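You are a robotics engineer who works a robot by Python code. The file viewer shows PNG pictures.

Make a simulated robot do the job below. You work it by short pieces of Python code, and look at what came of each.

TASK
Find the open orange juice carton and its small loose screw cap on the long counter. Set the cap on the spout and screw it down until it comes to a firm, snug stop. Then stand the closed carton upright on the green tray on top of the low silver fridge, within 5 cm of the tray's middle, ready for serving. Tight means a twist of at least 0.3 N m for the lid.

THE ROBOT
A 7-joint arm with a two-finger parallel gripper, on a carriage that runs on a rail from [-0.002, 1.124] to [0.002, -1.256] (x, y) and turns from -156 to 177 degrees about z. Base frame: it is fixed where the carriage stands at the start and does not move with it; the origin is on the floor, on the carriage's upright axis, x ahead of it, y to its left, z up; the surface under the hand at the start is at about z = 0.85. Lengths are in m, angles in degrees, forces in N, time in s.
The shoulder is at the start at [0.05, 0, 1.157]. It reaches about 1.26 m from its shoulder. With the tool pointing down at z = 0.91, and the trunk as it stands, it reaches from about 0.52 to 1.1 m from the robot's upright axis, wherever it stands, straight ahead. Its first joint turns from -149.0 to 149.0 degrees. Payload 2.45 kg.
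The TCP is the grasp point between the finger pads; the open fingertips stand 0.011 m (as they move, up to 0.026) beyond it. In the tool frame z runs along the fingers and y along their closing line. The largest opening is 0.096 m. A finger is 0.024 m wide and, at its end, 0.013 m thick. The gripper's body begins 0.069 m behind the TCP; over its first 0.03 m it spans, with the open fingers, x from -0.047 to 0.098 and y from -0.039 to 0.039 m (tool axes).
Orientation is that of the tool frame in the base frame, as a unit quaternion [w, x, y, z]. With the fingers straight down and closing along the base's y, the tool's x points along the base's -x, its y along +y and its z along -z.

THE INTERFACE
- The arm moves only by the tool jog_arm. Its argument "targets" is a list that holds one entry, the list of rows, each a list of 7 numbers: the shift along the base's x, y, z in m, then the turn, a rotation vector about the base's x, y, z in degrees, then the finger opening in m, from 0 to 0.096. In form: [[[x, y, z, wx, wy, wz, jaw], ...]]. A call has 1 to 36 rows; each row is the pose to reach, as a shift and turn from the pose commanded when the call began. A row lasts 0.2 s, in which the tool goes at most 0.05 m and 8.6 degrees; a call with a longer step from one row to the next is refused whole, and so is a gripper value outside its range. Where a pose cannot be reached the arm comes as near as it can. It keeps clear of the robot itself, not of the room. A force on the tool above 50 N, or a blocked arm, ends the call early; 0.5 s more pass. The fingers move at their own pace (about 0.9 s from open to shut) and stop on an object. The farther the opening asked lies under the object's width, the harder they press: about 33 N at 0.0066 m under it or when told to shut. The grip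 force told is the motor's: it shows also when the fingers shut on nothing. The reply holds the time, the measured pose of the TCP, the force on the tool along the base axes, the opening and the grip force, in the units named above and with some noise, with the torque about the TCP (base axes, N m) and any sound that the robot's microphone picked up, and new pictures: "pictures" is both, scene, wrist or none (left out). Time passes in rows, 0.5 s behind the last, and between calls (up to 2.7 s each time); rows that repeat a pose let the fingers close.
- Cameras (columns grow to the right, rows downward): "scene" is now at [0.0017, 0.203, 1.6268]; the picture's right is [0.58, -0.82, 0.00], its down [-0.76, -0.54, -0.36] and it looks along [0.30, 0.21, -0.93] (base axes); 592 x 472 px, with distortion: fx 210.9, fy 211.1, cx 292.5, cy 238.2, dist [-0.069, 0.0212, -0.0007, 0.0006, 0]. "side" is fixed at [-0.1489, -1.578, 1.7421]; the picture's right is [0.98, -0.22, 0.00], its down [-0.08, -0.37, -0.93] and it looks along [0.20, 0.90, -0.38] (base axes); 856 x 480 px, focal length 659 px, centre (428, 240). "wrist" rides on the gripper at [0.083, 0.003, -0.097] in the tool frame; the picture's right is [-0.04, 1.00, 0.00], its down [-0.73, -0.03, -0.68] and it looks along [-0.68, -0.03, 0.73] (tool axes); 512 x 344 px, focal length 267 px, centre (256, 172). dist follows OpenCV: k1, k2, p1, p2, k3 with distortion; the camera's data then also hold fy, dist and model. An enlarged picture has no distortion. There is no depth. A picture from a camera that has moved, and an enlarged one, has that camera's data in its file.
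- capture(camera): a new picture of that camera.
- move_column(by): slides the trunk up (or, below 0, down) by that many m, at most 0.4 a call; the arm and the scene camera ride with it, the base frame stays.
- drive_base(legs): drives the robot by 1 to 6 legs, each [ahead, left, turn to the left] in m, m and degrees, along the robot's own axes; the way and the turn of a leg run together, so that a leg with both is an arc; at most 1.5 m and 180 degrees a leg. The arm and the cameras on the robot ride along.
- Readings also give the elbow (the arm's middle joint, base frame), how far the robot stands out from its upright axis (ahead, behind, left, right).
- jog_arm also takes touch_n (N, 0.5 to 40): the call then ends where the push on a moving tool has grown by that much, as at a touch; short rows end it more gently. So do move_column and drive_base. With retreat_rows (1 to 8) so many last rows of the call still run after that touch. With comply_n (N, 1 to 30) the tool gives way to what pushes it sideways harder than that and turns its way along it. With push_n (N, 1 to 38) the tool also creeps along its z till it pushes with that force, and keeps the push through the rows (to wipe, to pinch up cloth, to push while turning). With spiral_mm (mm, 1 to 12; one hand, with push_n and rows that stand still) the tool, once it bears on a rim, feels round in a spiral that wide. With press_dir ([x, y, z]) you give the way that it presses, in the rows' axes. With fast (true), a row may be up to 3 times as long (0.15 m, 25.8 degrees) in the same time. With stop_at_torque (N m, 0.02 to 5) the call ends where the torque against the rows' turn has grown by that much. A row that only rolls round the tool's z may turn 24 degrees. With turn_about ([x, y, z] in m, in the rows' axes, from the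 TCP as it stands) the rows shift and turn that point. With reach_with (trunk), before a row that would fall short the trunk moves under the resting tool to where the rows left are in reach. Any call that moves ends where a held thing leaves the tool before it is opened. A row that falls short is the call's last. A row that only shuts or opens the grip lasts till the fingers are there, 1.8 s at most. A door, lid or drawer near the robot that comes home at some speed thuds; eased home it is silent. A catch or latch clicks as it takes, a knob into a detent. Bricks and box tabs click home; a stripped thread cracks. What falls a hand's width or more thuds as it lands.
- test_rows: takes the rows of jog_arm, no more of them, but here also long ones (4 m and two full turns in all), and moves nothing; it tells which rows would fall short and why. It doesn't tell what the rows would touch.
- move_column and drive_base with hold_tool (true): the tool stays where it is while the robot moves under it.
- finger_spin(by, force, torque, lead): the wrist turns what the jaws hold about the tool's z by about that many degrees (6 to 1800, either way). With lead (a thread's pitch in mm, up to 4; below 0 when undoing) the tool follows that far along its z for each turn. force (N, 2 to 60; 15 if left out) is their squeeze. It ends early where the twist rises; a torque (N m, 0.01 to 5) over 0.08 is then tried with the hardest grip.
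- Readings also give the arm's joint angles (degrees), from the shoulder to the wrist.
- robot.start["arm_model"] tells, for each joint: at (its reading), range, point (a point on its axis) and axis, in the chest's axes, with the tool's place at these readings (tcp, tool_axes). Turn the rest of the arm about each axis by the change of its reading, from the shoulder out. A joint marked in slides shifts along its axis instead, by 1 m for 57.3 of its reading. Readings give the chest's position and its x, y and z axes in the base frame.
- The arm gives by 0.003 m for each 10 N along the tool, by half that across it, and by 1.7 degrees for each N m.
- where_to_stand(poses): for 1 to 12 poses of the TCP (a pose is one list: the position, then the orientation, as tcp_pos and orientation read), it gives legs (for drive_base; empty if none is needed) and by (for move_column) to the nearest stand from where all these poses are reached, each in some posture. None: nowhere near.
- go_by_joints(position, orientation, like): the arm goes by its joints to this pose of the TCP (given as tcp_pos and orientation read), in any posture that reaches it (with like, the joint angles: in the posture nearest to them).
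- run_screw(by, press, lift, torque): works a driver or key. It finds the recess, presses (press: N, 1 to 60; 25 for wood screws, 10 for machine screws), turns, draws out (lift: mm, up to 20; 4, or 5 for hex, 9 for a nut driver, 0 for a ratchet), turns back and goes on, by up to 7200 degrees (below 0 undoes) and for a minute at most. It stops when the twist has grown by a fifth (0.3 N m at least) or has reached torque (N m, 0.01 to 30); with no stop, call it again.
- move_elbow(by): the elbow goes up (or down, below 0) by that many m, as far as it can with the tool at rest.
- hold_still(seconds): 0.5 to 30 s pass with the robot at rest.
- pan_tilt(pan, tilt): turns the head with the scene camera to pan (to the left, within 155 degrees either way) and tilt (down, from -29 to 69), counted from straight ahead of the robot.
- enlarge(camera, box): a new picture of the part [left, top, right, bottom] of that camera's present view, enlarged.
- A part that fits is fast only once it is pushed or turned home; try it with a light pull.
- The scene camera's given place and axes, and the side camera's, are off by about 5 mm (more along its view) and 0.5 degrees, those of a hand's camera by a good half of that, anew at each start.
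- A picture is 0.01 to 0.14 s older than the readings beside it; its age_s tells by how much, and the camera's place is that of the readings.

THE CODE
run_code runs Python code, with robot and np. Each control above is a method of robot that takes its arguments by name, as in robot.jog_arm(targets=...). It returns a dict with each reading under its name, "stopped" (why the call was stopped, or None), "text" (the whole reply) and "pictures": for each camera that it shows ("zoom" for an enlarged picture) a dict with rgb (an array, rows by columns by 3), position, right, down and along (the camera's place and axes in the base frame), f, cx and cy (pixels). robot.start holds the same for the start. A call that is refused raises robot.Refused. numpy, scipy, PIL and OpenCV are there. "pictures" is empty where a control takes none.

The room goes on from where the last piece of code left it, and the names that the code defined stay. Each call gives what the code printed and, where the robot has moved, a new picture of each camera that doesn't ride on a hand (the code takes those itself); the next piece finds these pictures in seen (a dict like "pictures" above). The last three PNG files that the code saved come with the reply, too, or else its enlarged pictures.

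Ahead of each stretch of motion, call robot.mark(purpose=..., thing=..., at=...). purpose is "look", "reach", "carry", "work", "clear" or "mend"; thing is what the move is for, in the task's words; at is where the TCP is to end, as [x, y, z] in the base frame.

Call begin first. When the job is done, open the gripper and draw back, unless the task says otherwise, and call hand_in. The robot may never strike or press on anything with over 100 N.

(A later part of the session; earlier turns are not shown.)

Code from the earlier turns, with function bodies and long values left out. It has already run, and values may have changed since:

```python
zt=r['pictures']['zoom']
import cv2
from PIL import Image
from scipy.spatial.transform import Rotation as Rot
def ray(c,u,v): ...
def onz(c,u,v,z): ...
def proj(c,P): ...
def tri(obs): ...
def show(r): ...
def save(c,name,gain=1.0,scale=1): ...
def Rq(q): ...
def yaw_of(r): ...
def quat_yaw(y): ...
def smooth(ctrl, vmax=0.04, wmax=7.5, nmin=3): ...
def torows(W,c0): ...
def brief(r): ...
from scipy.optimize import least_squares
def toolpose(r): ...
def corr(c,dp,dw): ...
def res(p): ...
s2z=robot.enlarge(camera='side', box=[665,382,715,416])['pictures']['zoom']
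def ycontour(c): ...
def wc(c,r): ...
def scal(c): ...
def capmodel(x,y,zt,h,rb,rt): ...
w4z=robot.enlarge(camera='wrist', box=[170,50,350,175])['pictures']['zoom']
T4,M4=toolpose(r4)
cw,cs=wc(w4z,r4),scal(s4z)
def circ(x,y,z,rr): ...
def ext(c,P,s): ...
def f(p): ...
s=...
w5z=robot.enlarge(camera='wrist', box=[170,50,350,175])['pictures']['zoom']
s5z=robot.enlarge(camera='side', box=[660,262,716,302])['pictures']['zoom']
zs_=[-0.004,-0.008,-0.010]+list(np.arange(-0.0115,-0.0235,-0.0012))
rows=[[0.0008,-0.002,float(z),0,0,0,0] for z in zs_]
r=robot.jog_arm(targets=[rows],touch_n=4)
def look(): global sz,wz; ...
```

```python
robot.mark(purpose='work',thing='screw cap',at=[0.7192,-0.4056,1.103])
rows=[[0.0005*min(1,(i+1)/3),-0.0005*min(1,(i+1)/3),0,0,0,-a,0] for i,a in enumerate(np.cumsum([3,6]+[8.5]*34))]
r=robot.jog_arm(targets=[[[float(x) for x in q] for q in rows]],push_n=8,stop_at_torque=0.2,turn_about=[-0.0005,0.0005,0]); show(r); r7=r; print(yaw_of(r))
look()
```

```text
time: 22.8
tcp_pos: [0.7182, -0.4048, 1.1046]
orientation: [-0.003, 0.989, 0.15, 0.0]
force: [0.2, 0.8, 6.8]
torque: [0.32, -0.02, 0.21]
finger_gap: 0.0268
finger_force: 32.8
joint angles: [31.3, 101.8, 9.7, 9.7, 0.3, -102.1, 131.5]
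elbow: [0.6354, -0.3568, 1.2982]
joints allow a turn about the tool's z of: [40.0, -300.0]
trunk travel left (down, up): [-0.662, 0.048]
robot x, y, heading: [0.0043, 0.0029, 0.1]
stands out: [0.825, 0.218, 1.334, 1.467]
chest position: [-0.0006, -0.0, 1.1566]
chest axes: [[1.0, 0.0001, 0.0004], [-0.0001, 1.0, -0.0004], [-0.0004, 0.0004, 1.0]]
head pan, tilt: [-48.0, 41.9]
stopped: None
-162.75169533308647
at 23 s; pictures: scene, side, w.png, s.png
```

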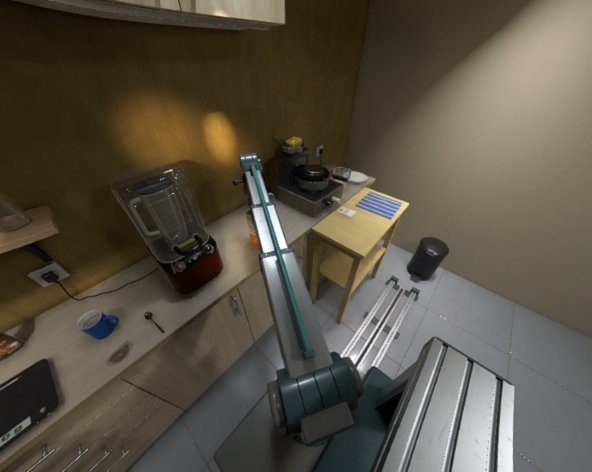

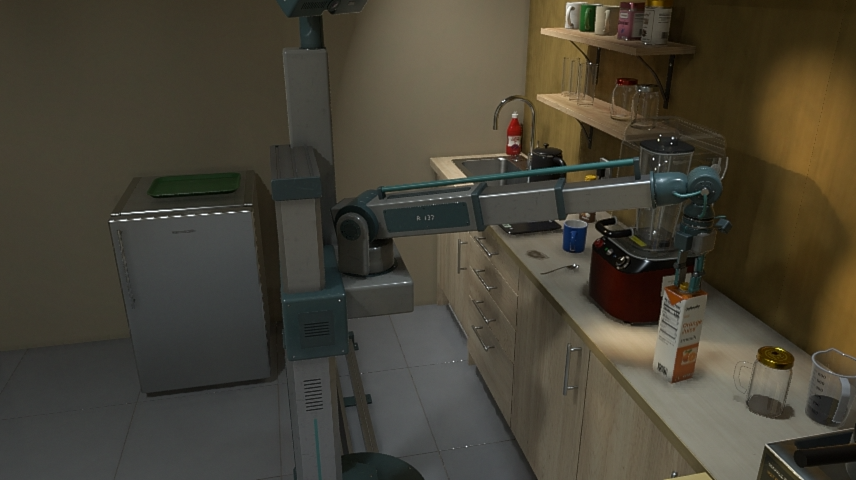

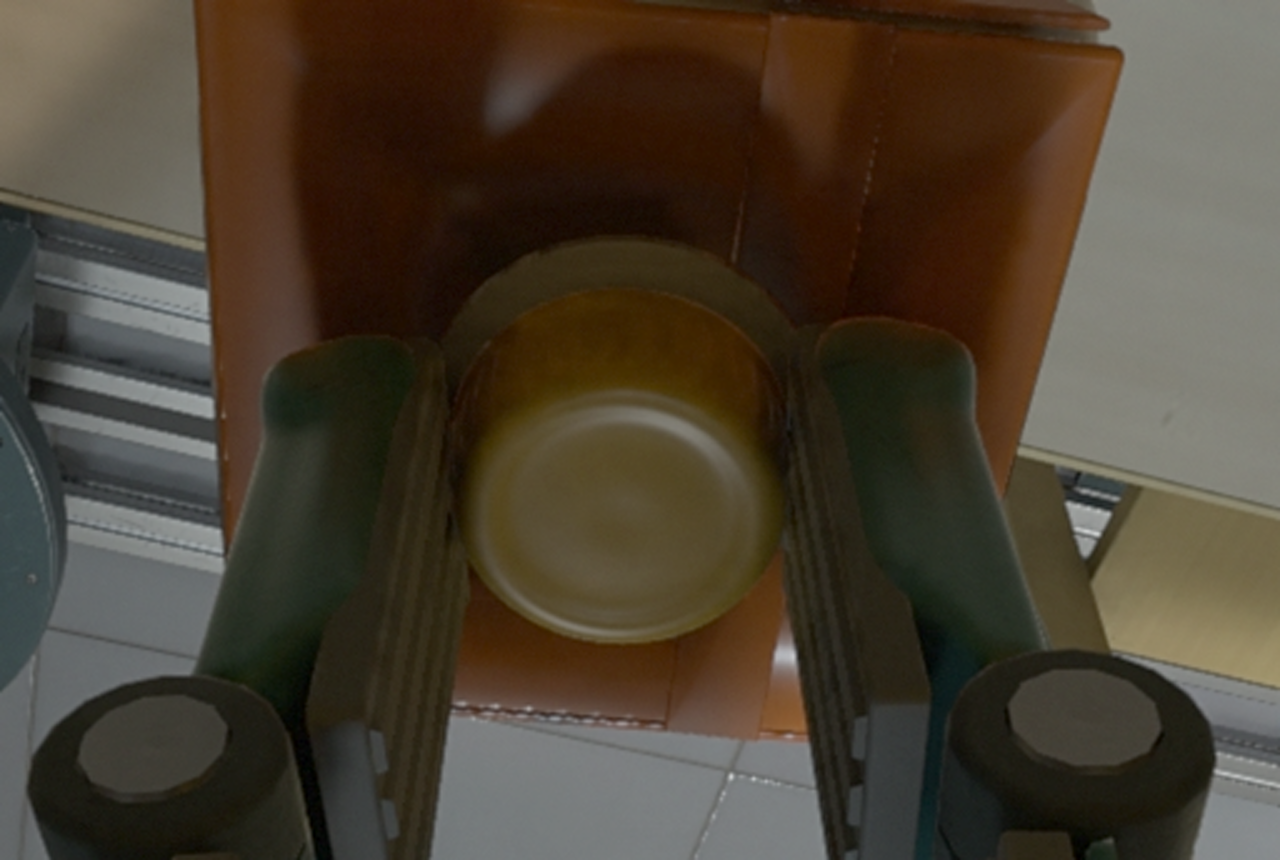

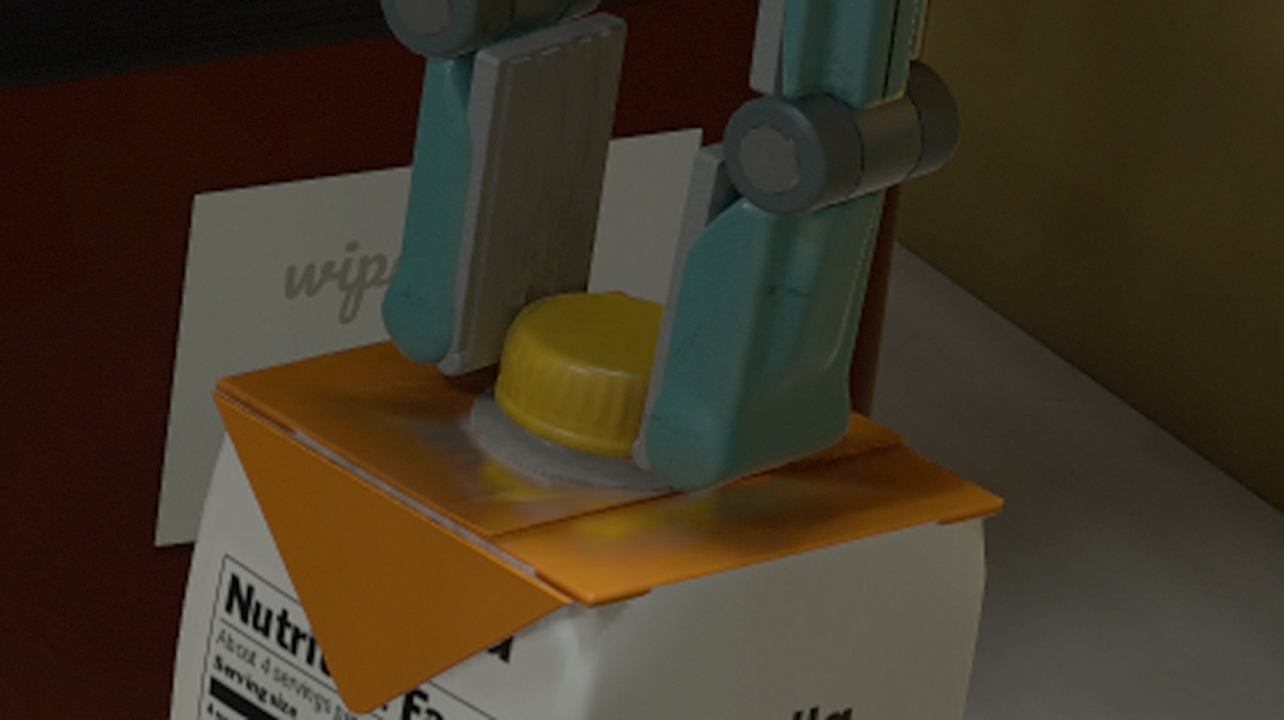

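```python
sa=robot.enlarge(camera='side', box=[675,280,699,296])['pictures']['zoom']; save(sa,'s.png',1.6,1.5)
sb=robot.enlarge(camera='side', box=[630,270,740,390])['pictures']['zoom']; save(sb,'s2.png',1.4,1.5)
wa=robot.capture(camera='wrist')['pictures']['wrist']; save(wa,'w.png',1.5,2.5)
c=scal(sz)
Q=[onz(c,u/1.5,v/1.5,1.071) for u,v in ((219,383),(588,602),(1002,503))]
print(Q); 
for d in (Q[1]-Q[0],Q[2]-Q[1]): print(np.linalg.norm(d),np.degrees(np.arctan2(d[1],d[0])))
print((Q[0]+Q[2])/2)
```

```text
[array([ 0.6799, -0.3763,  1.071 ]), array([ 0.6913, -0.4402,  1.071 ]), array([ 0.757 , -0.4274,  1.071 ])]
0.06492667758044625 -79.86806809675913
0.06693075032746797 11.02430007528174
[ 0.7184 -0.4018  1.071 ]
at 23 s; pictures: s.png, s2.png, w.png
```

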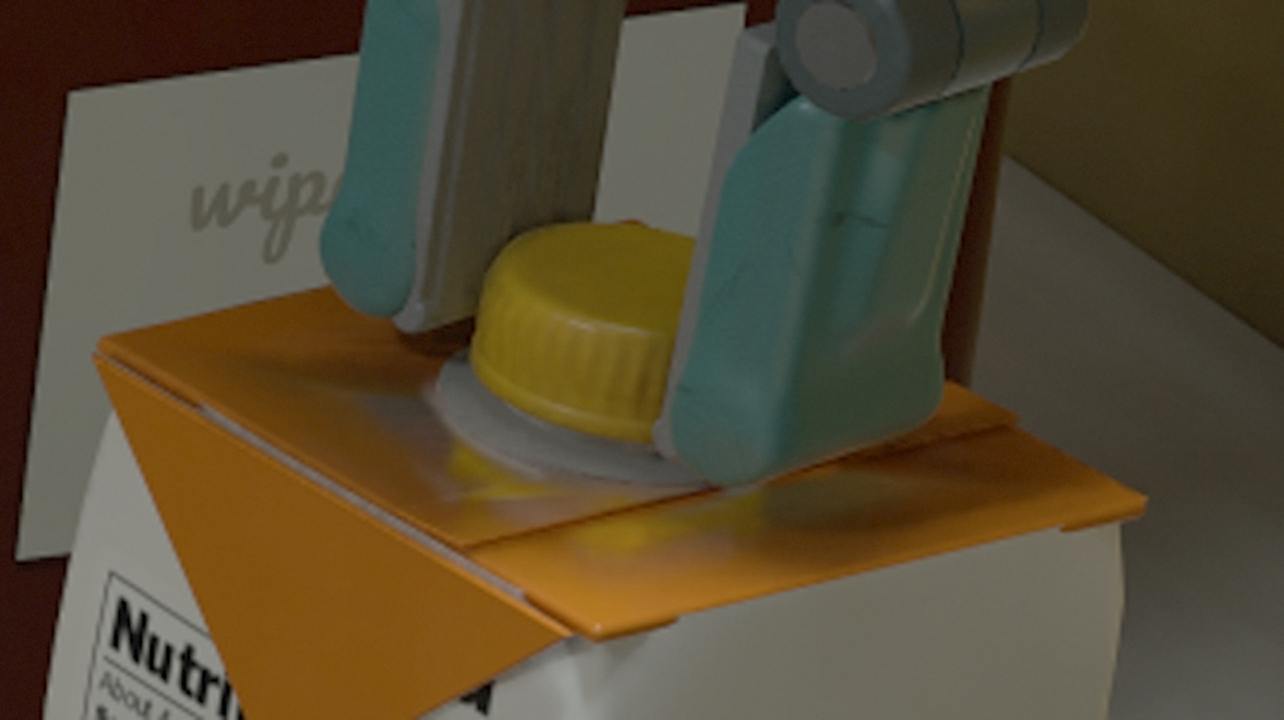

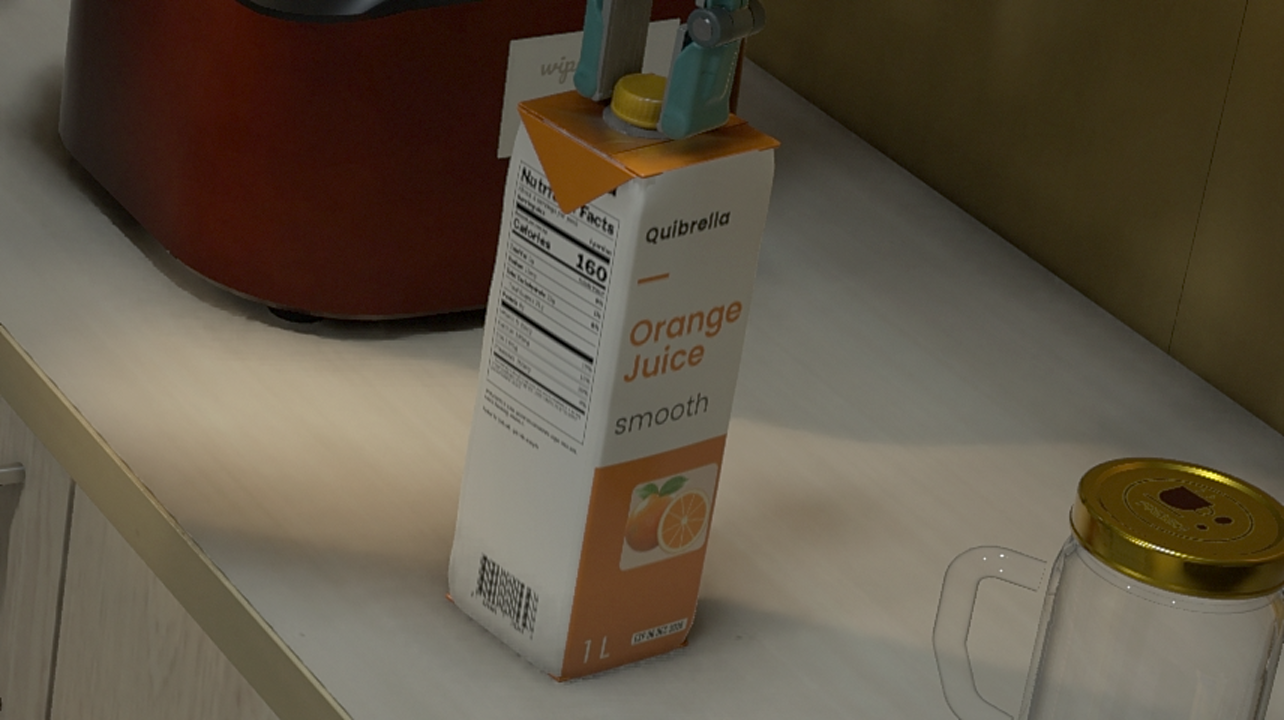

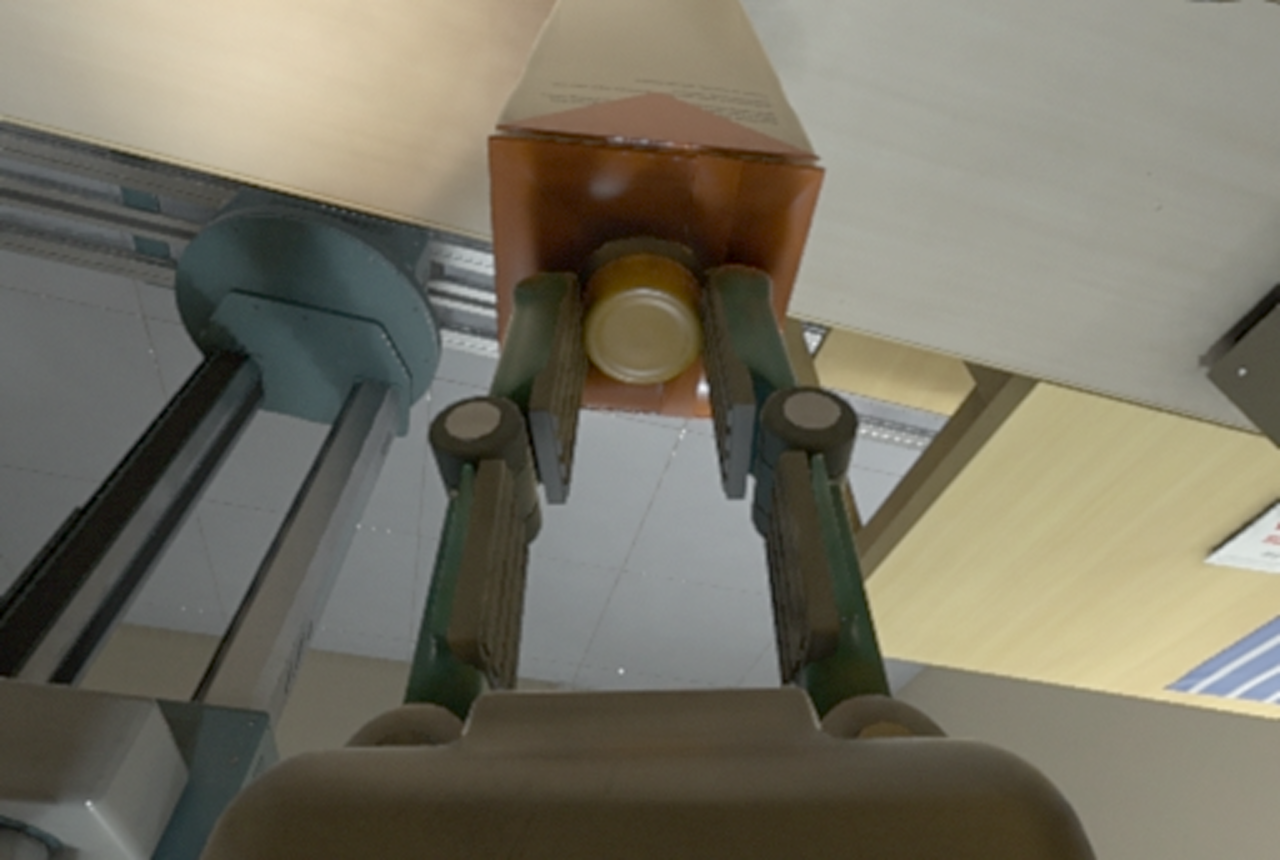

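```python
robot.mark(purpose='work',thing='screw cap',at=[0.7182,-0.4048,1.104])
rows=[[0,0,0,0,0,0,0]]*4+[[0,0,0,0,0,-1.5*(i+1),0] for i in range(24)]
r=robot.jog_arm(targets=[rows],push_n=25,stop_at_torque=0.22); show(r); r8=r; print(yaw_of(r))
look()
```

```text
time: 26.8
tcp_pos: [0.7202, -0.4055, 1.1036]
orientation: [-0.002, 0.998, 0.06, -0.001]
force: [-1.6, 1.1, 2.9]
torque: [0.04, 0.02, 0.0]
finger_gap: 0.0268
finger_force: 32.5
joint angles: [31.2, 101.8, 9.7, 9.7, 0.2, -101.9, 141.9]
elbow: [0.6364, -0.3555, 1.2994]
joints allow a turn about the tool's z of: [30.0, -310.0]
trunk travel left (down, up): [-0.662, 0.048]
robot x, y, heading: [0.0043, 0.0029, 0.1]
stands out: [0.827, 0.218, 1.334, 1.467]
chest position: [-0.0005, -0.0002, 1.1561]
chest axes: [[1.0, 0.0, 0.0003], [0.0, 1.0, -0.0002], [-0.0003, 0.0002, 1.0]]
head pan, tilt: [-48.0, 41.9]
stopped in row 12: the torque grew by the amount asked; the commanded pose is now the measured one
stopped: stopped in row 12: the torque grew by the amount asked; the commanded pose is now the measured one
-173.11880323428707
at 27 s; pictures: scene, side, w.png, s.png
```

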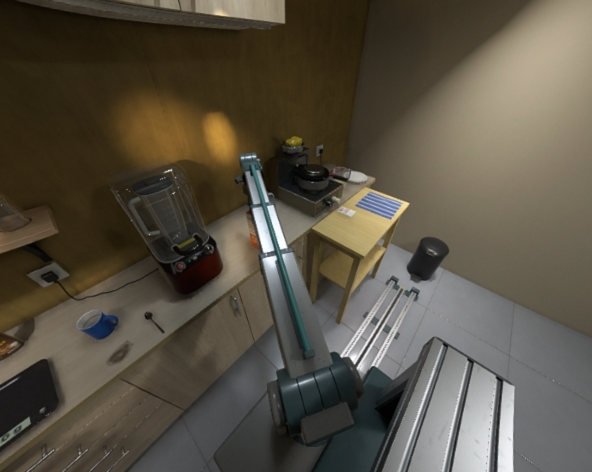

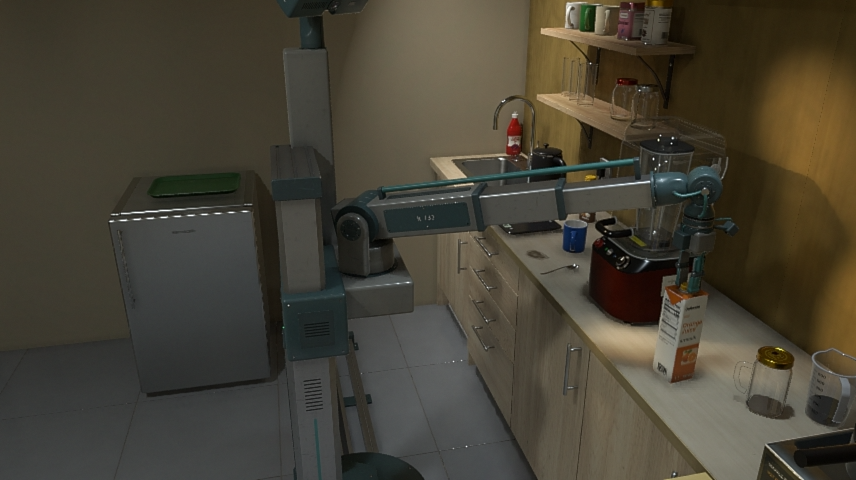

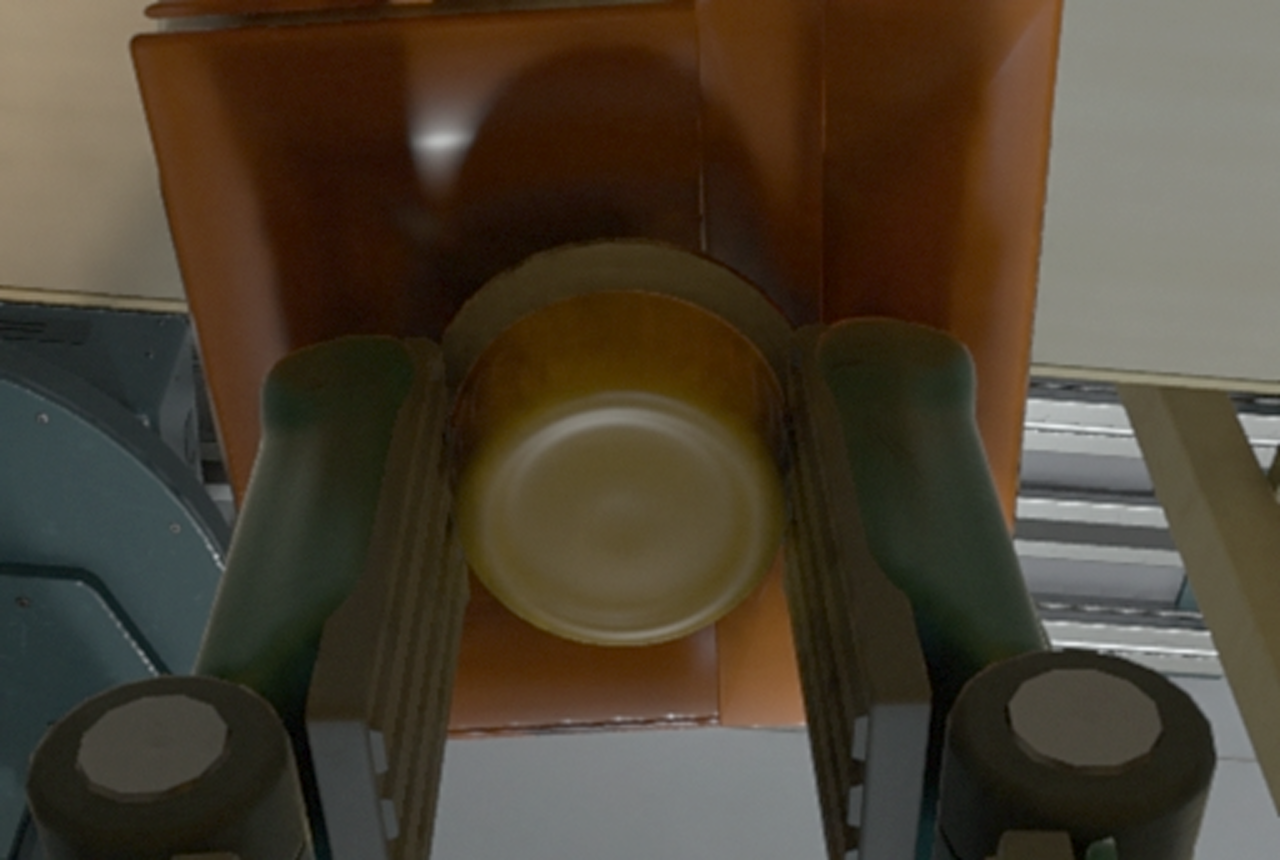

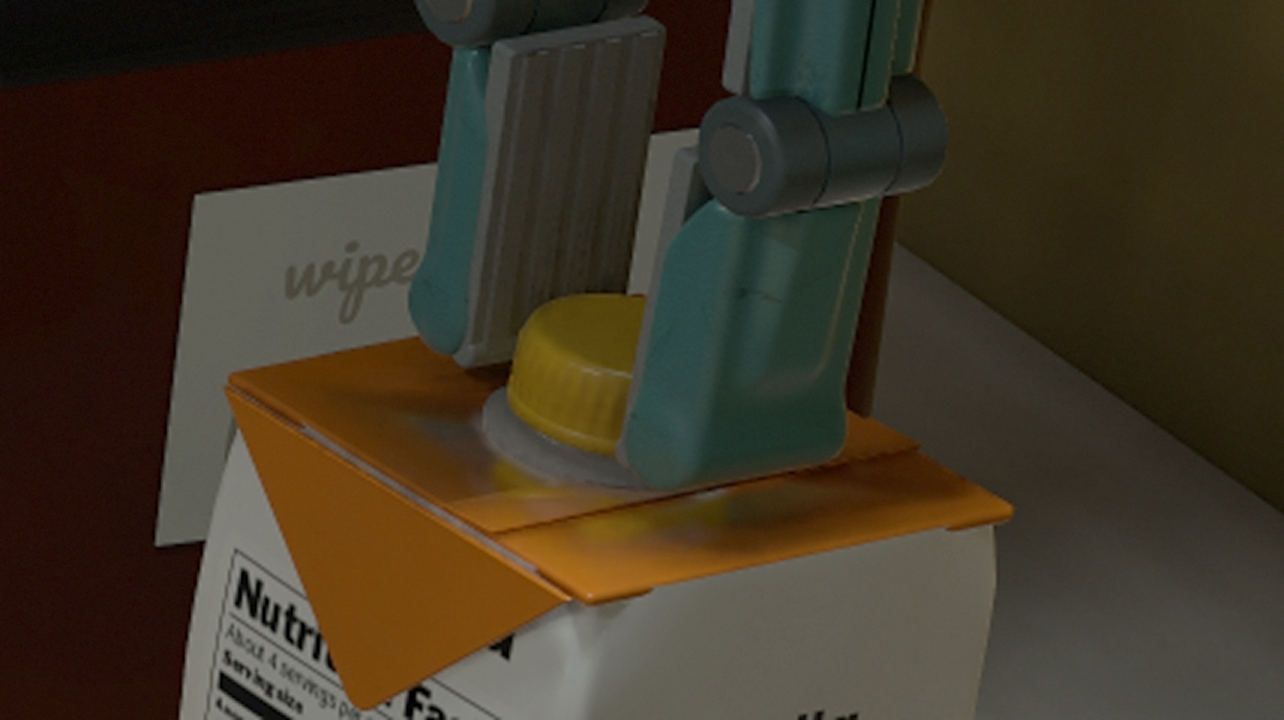

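```python
robot.mark(purpose='work',thing='screw cap',at=[0.7202,-0.4055,1.1035])
rows=[[0,0,0,0,0,0,0]]*4+[[0,0,0,0,0,-0.9*(i+1),0] for i in range(26)]
r=robot.jog_arm(targets=[rows],push_n=25,stop_at_torque=0.42); show(r); r9=r; print(yaw_of(r))
look()
```

```text
time: 30.6
tcp_pos: [0.7209, -0.4055, 1.1027]
orientation: [-0.001, 1.0, 0.019, 0.002]
force: [-0.7, 1.4, 3.6]
torque: [-0.05, 0.09, -0.02]
finger_gap: 0.0268
finger_force: 33.3
joint angles: [31.2, 101.8, 9.7, 9.7, 0.2, -101.7, 146.6]
elbow: [0.6364, -0.3555, 1.2994]
joints allow a turn about the tool's z of: [20.0, -310.0]
trunk travel left (down, up): [-0.662, 0.048]
robot x, y, heading: [0.0043, 0.0029, 0.1]
stands out: [0.827, 0.219, 1.334, 1.467]
chest position: [-0.0006, -0.0002, 1.1561]
chest axes: [[1.0, -0.0001, 0.0003], [0.0001, 1.0, -0.0002], [-0.0003, 0.0002, 1.0]]
head pan, tilt: [-48.0, 41.9]
stopped in row 11: the torque grew by the amount asked; the commanded pose is now the measured one
stopped: stopped in row 11: the torque grew by the amount asked; the commanded pose is now the measured one
-177.82324472502737
at 31 s; pictures: scene, side, w.png, s.png
```

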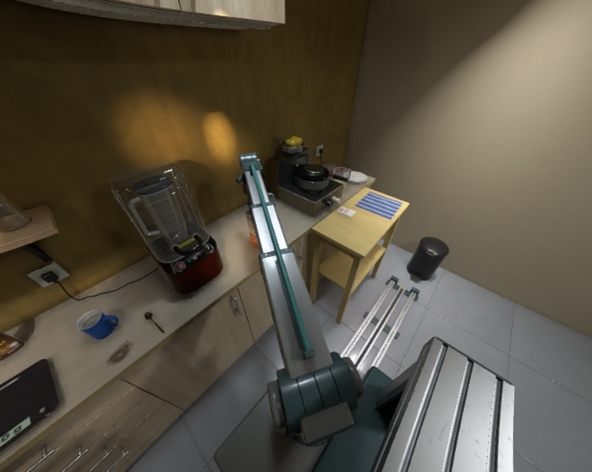

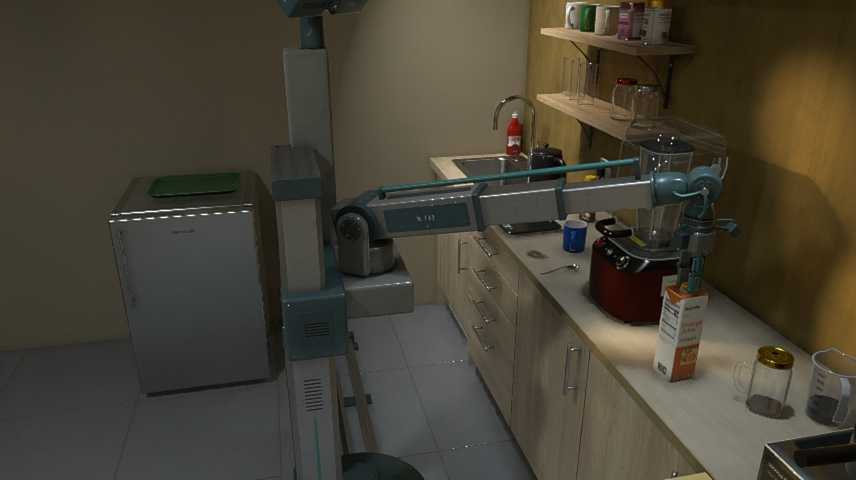

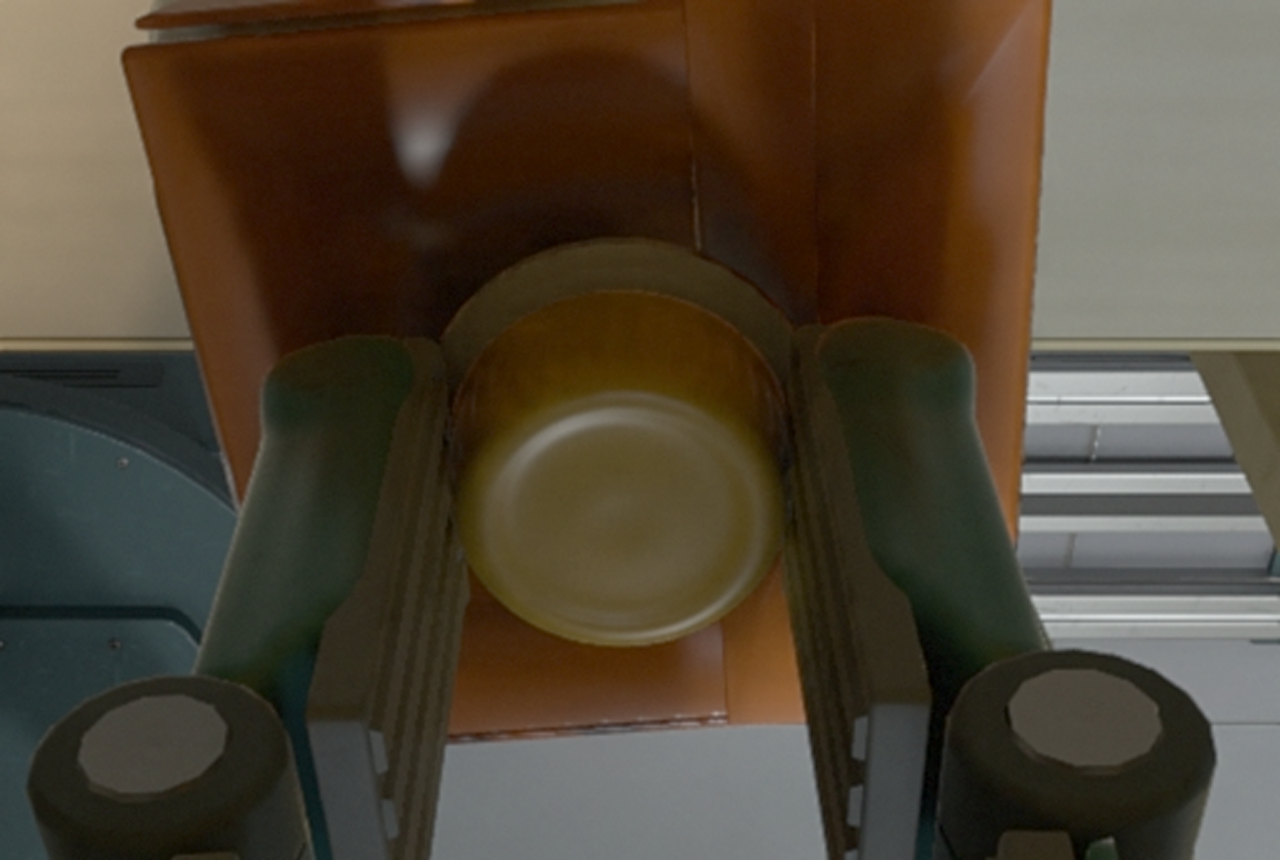

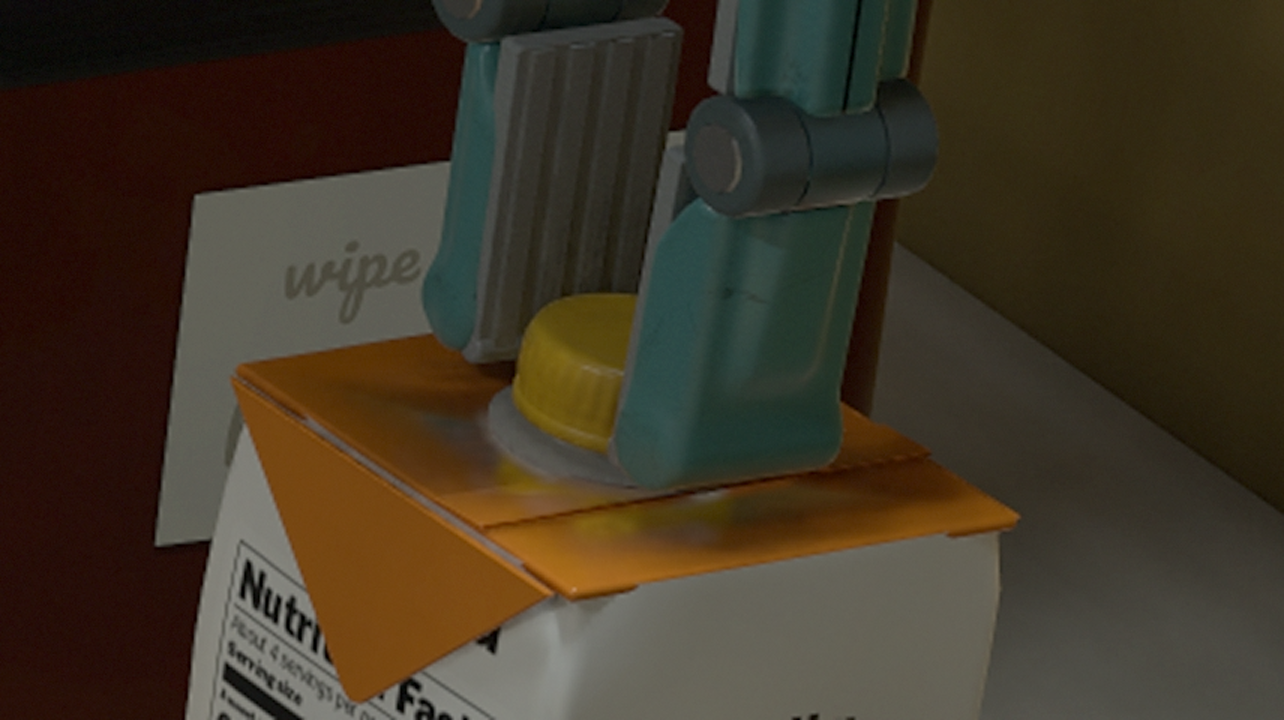

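```python
c=scal(sz)
Q=[onz(c,u/1.5,v/1.5,1.0715) for u,v in ((238,368),(570,596),(1019,519))]
for d in (Q[1]-Q[0],Q[2]-Q[1]): print(np.linalg.norm(d),np.degrees(np.arctan2(d[1],d[0])))
c=wc(wz,r9)
for a,b in (((123,52),(236,498)),((1051,5),(1018,530)),((446,742),(804,724))):
    d=onz(c,b[0]/2.5,b[1]/2.5,1.07)-onz(c,a[0]/2.5,a[1]/2.5,1.07); print(np.degrees(np.arctan2(d[1],d[0])))
robot.mark(purpose='clear',thing='screw cap',at=[0.7205,-0.4052,1.104])
r=robot.jog_arm(targets=[[[0,0,0.0005,0,0,0,0.096],[0,0,0.001,0,0,0,0.096],[0,0,0.001,0,0,0,0.096]]]); brief(r); r10=r
wz=robot.enlarge(camera='wrist', box=[150,40,370,190])['pictures']['zoom']; save(wz,'w.png',1.4,2.5)
sa=robot.enlarge(camera='side', box=[675,280,699,296])['pictures']['zoom']; save(sa,'s.png',1.6,1.5)
```

```text
0.06554633316365402 -85.21649195129599
0.06664417352777202 5.65338923194454
-175.73263462371352
-174.49977849012936
-86.22289594183673
t 32.1 tcp [0.7208, -0.406, 1.103] yaw -177.7 q [-0.001, 1.0, 0.02, 0.002] F [0.2, 0.4, -0.2] T [0.02, 0.03, -0.03] gap 0.0959 0.0 J [31.2, 101.7, 9.7, 9.7, 0.2, -101.6, 146.5] stopped None
at 32 s; pictures: scene, side, w.png, s.png
```

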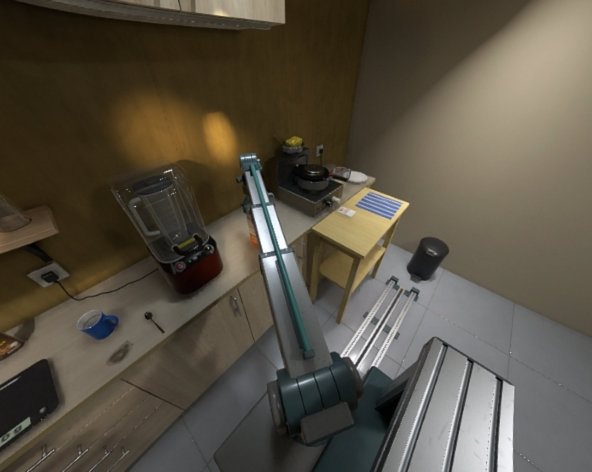

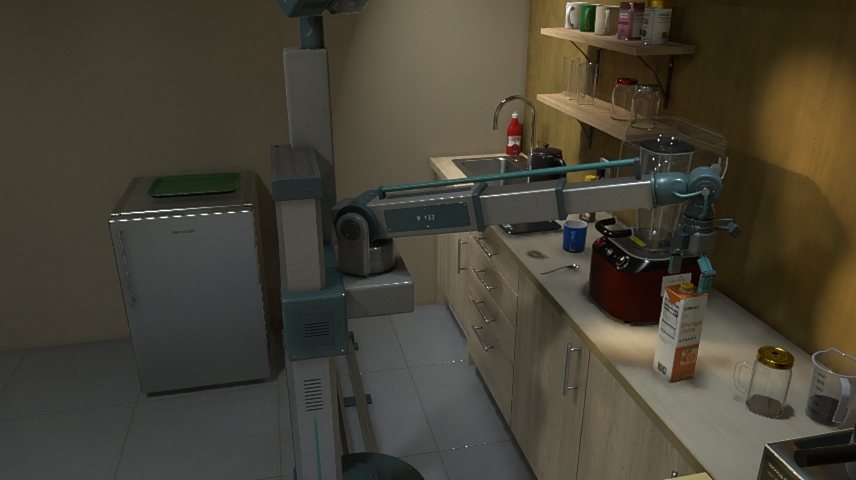

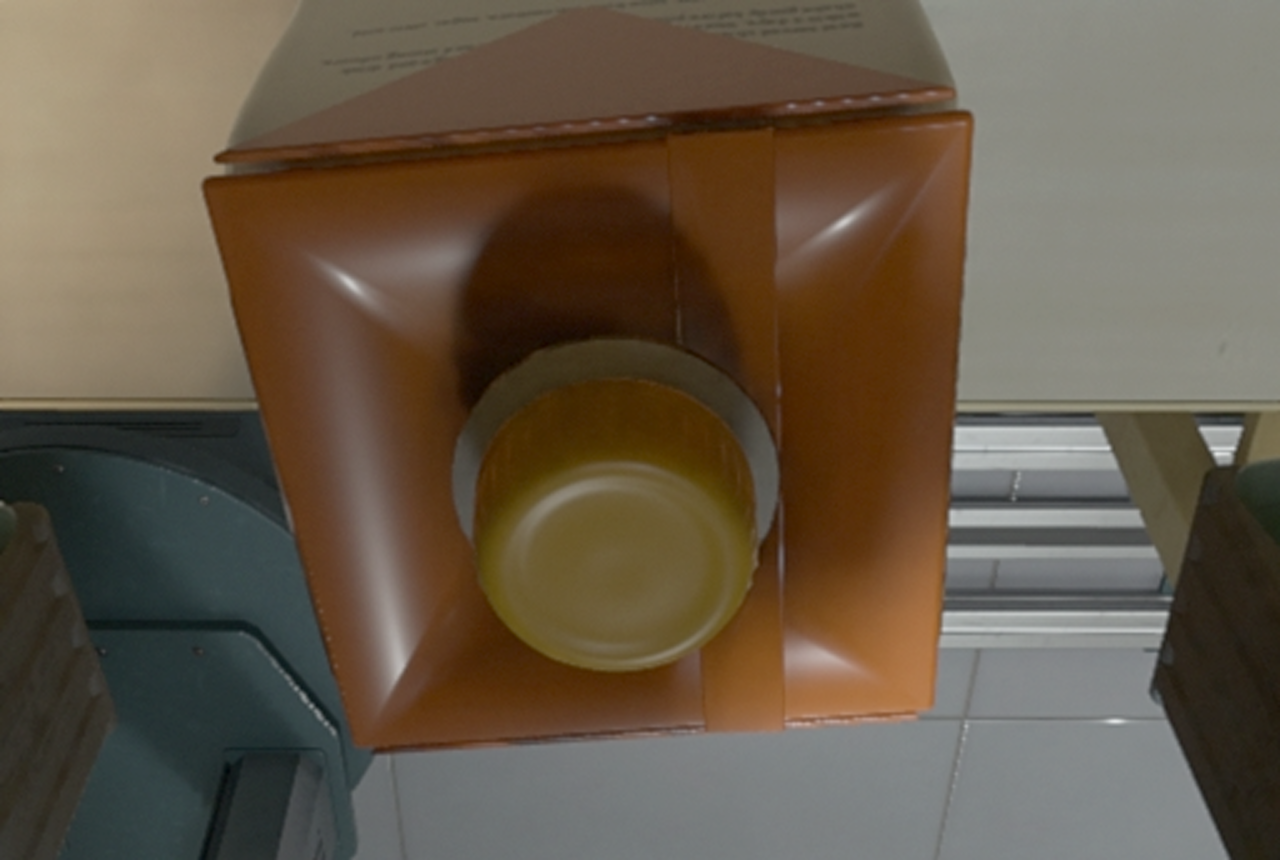

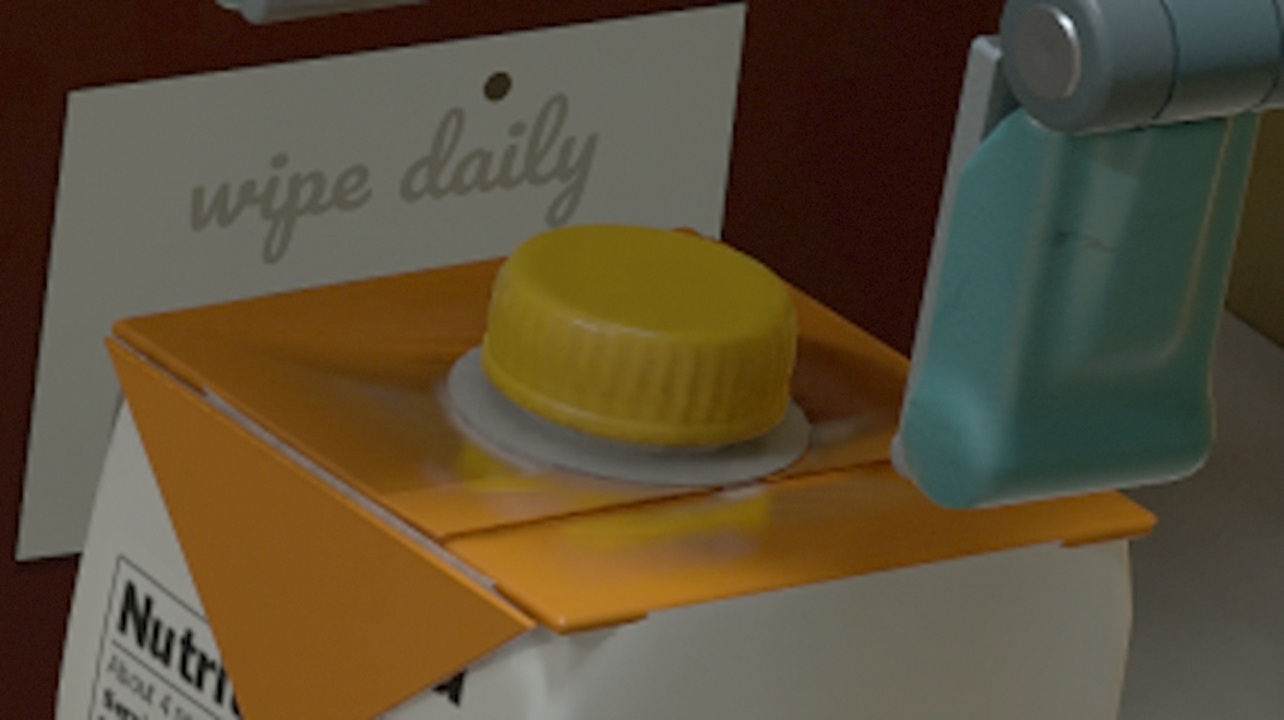

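```python
cs=scal(sa)
def f(p):
    P=capmodel(0,0,0,0.011,0.0134,0.0129)@Rot.from_rotvec([p[3],p[4],0]).as_matrix().T+p[:3]
    return P
pp=least_squares(lambda p: np.r_[ext(cs,f(np.r_[p,0,0]),1.5)-[482,797,224,446],(p[2]-1.086)*1e4],[0.72,-0.405,1.086],x_scale=0.001); print(pp.x,pp.fun)
im=cv2.resize((255*(sa['rgb']/255.)**(1/1.6)).astype(np.uint8),None,fx=1.5,fy=1.5,interpolation=cv2.INTER_CUBIC)
for u in proj(cs,f(np.r_[pp.x,0,0]))[np.r_[0:120:3,480:600:3]]*1.5: cv2.circle(im,(int(u[0]),int(u[1])),1,(255,0,0),-1)
Image.fromarray(im).save('o.png')
robot.mark(purpose='look',thing='green tray',at=r10['tcp_pos'])
r=robot.pan_tilt(pan=95,tilt=35); brief(r); sc2=r['pictures']['scene']
u=proj(sc2,np.array([-0.55,1.41,0.85])); print(u)
tz=robot.enlarge(camera='scene', box=[int(u[0]-60),int(u[1]-45),int(u[0]+60),int(u[1]+50)])['pictures']['zoom']; save(tz,'t.png',1.5,2)
save(zt,'t2.png',1.7,1.5)
```

```text
[ 0.7194 -0.4019  1.086 ] [ 1.292  -1.2819 -0.3497  0.3869  0.0484]
t 34.8 tcp [0.7208, -0.406, 1.1028] yaw -177.7 q [-0.001, 1.0, 0.02, 0.002] F [-0.4, 0.5, -0.6] T [0.03, -0.03, 0.01] gap 0.0959 0.0 J [31.2, 101.7, 9.7, 9.7, 0.2, -101.6, 146.5] stopped None
[235.2275 236.7296]
at 35 s; pictures: scene, side, o.png, t.png, t2.png
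```

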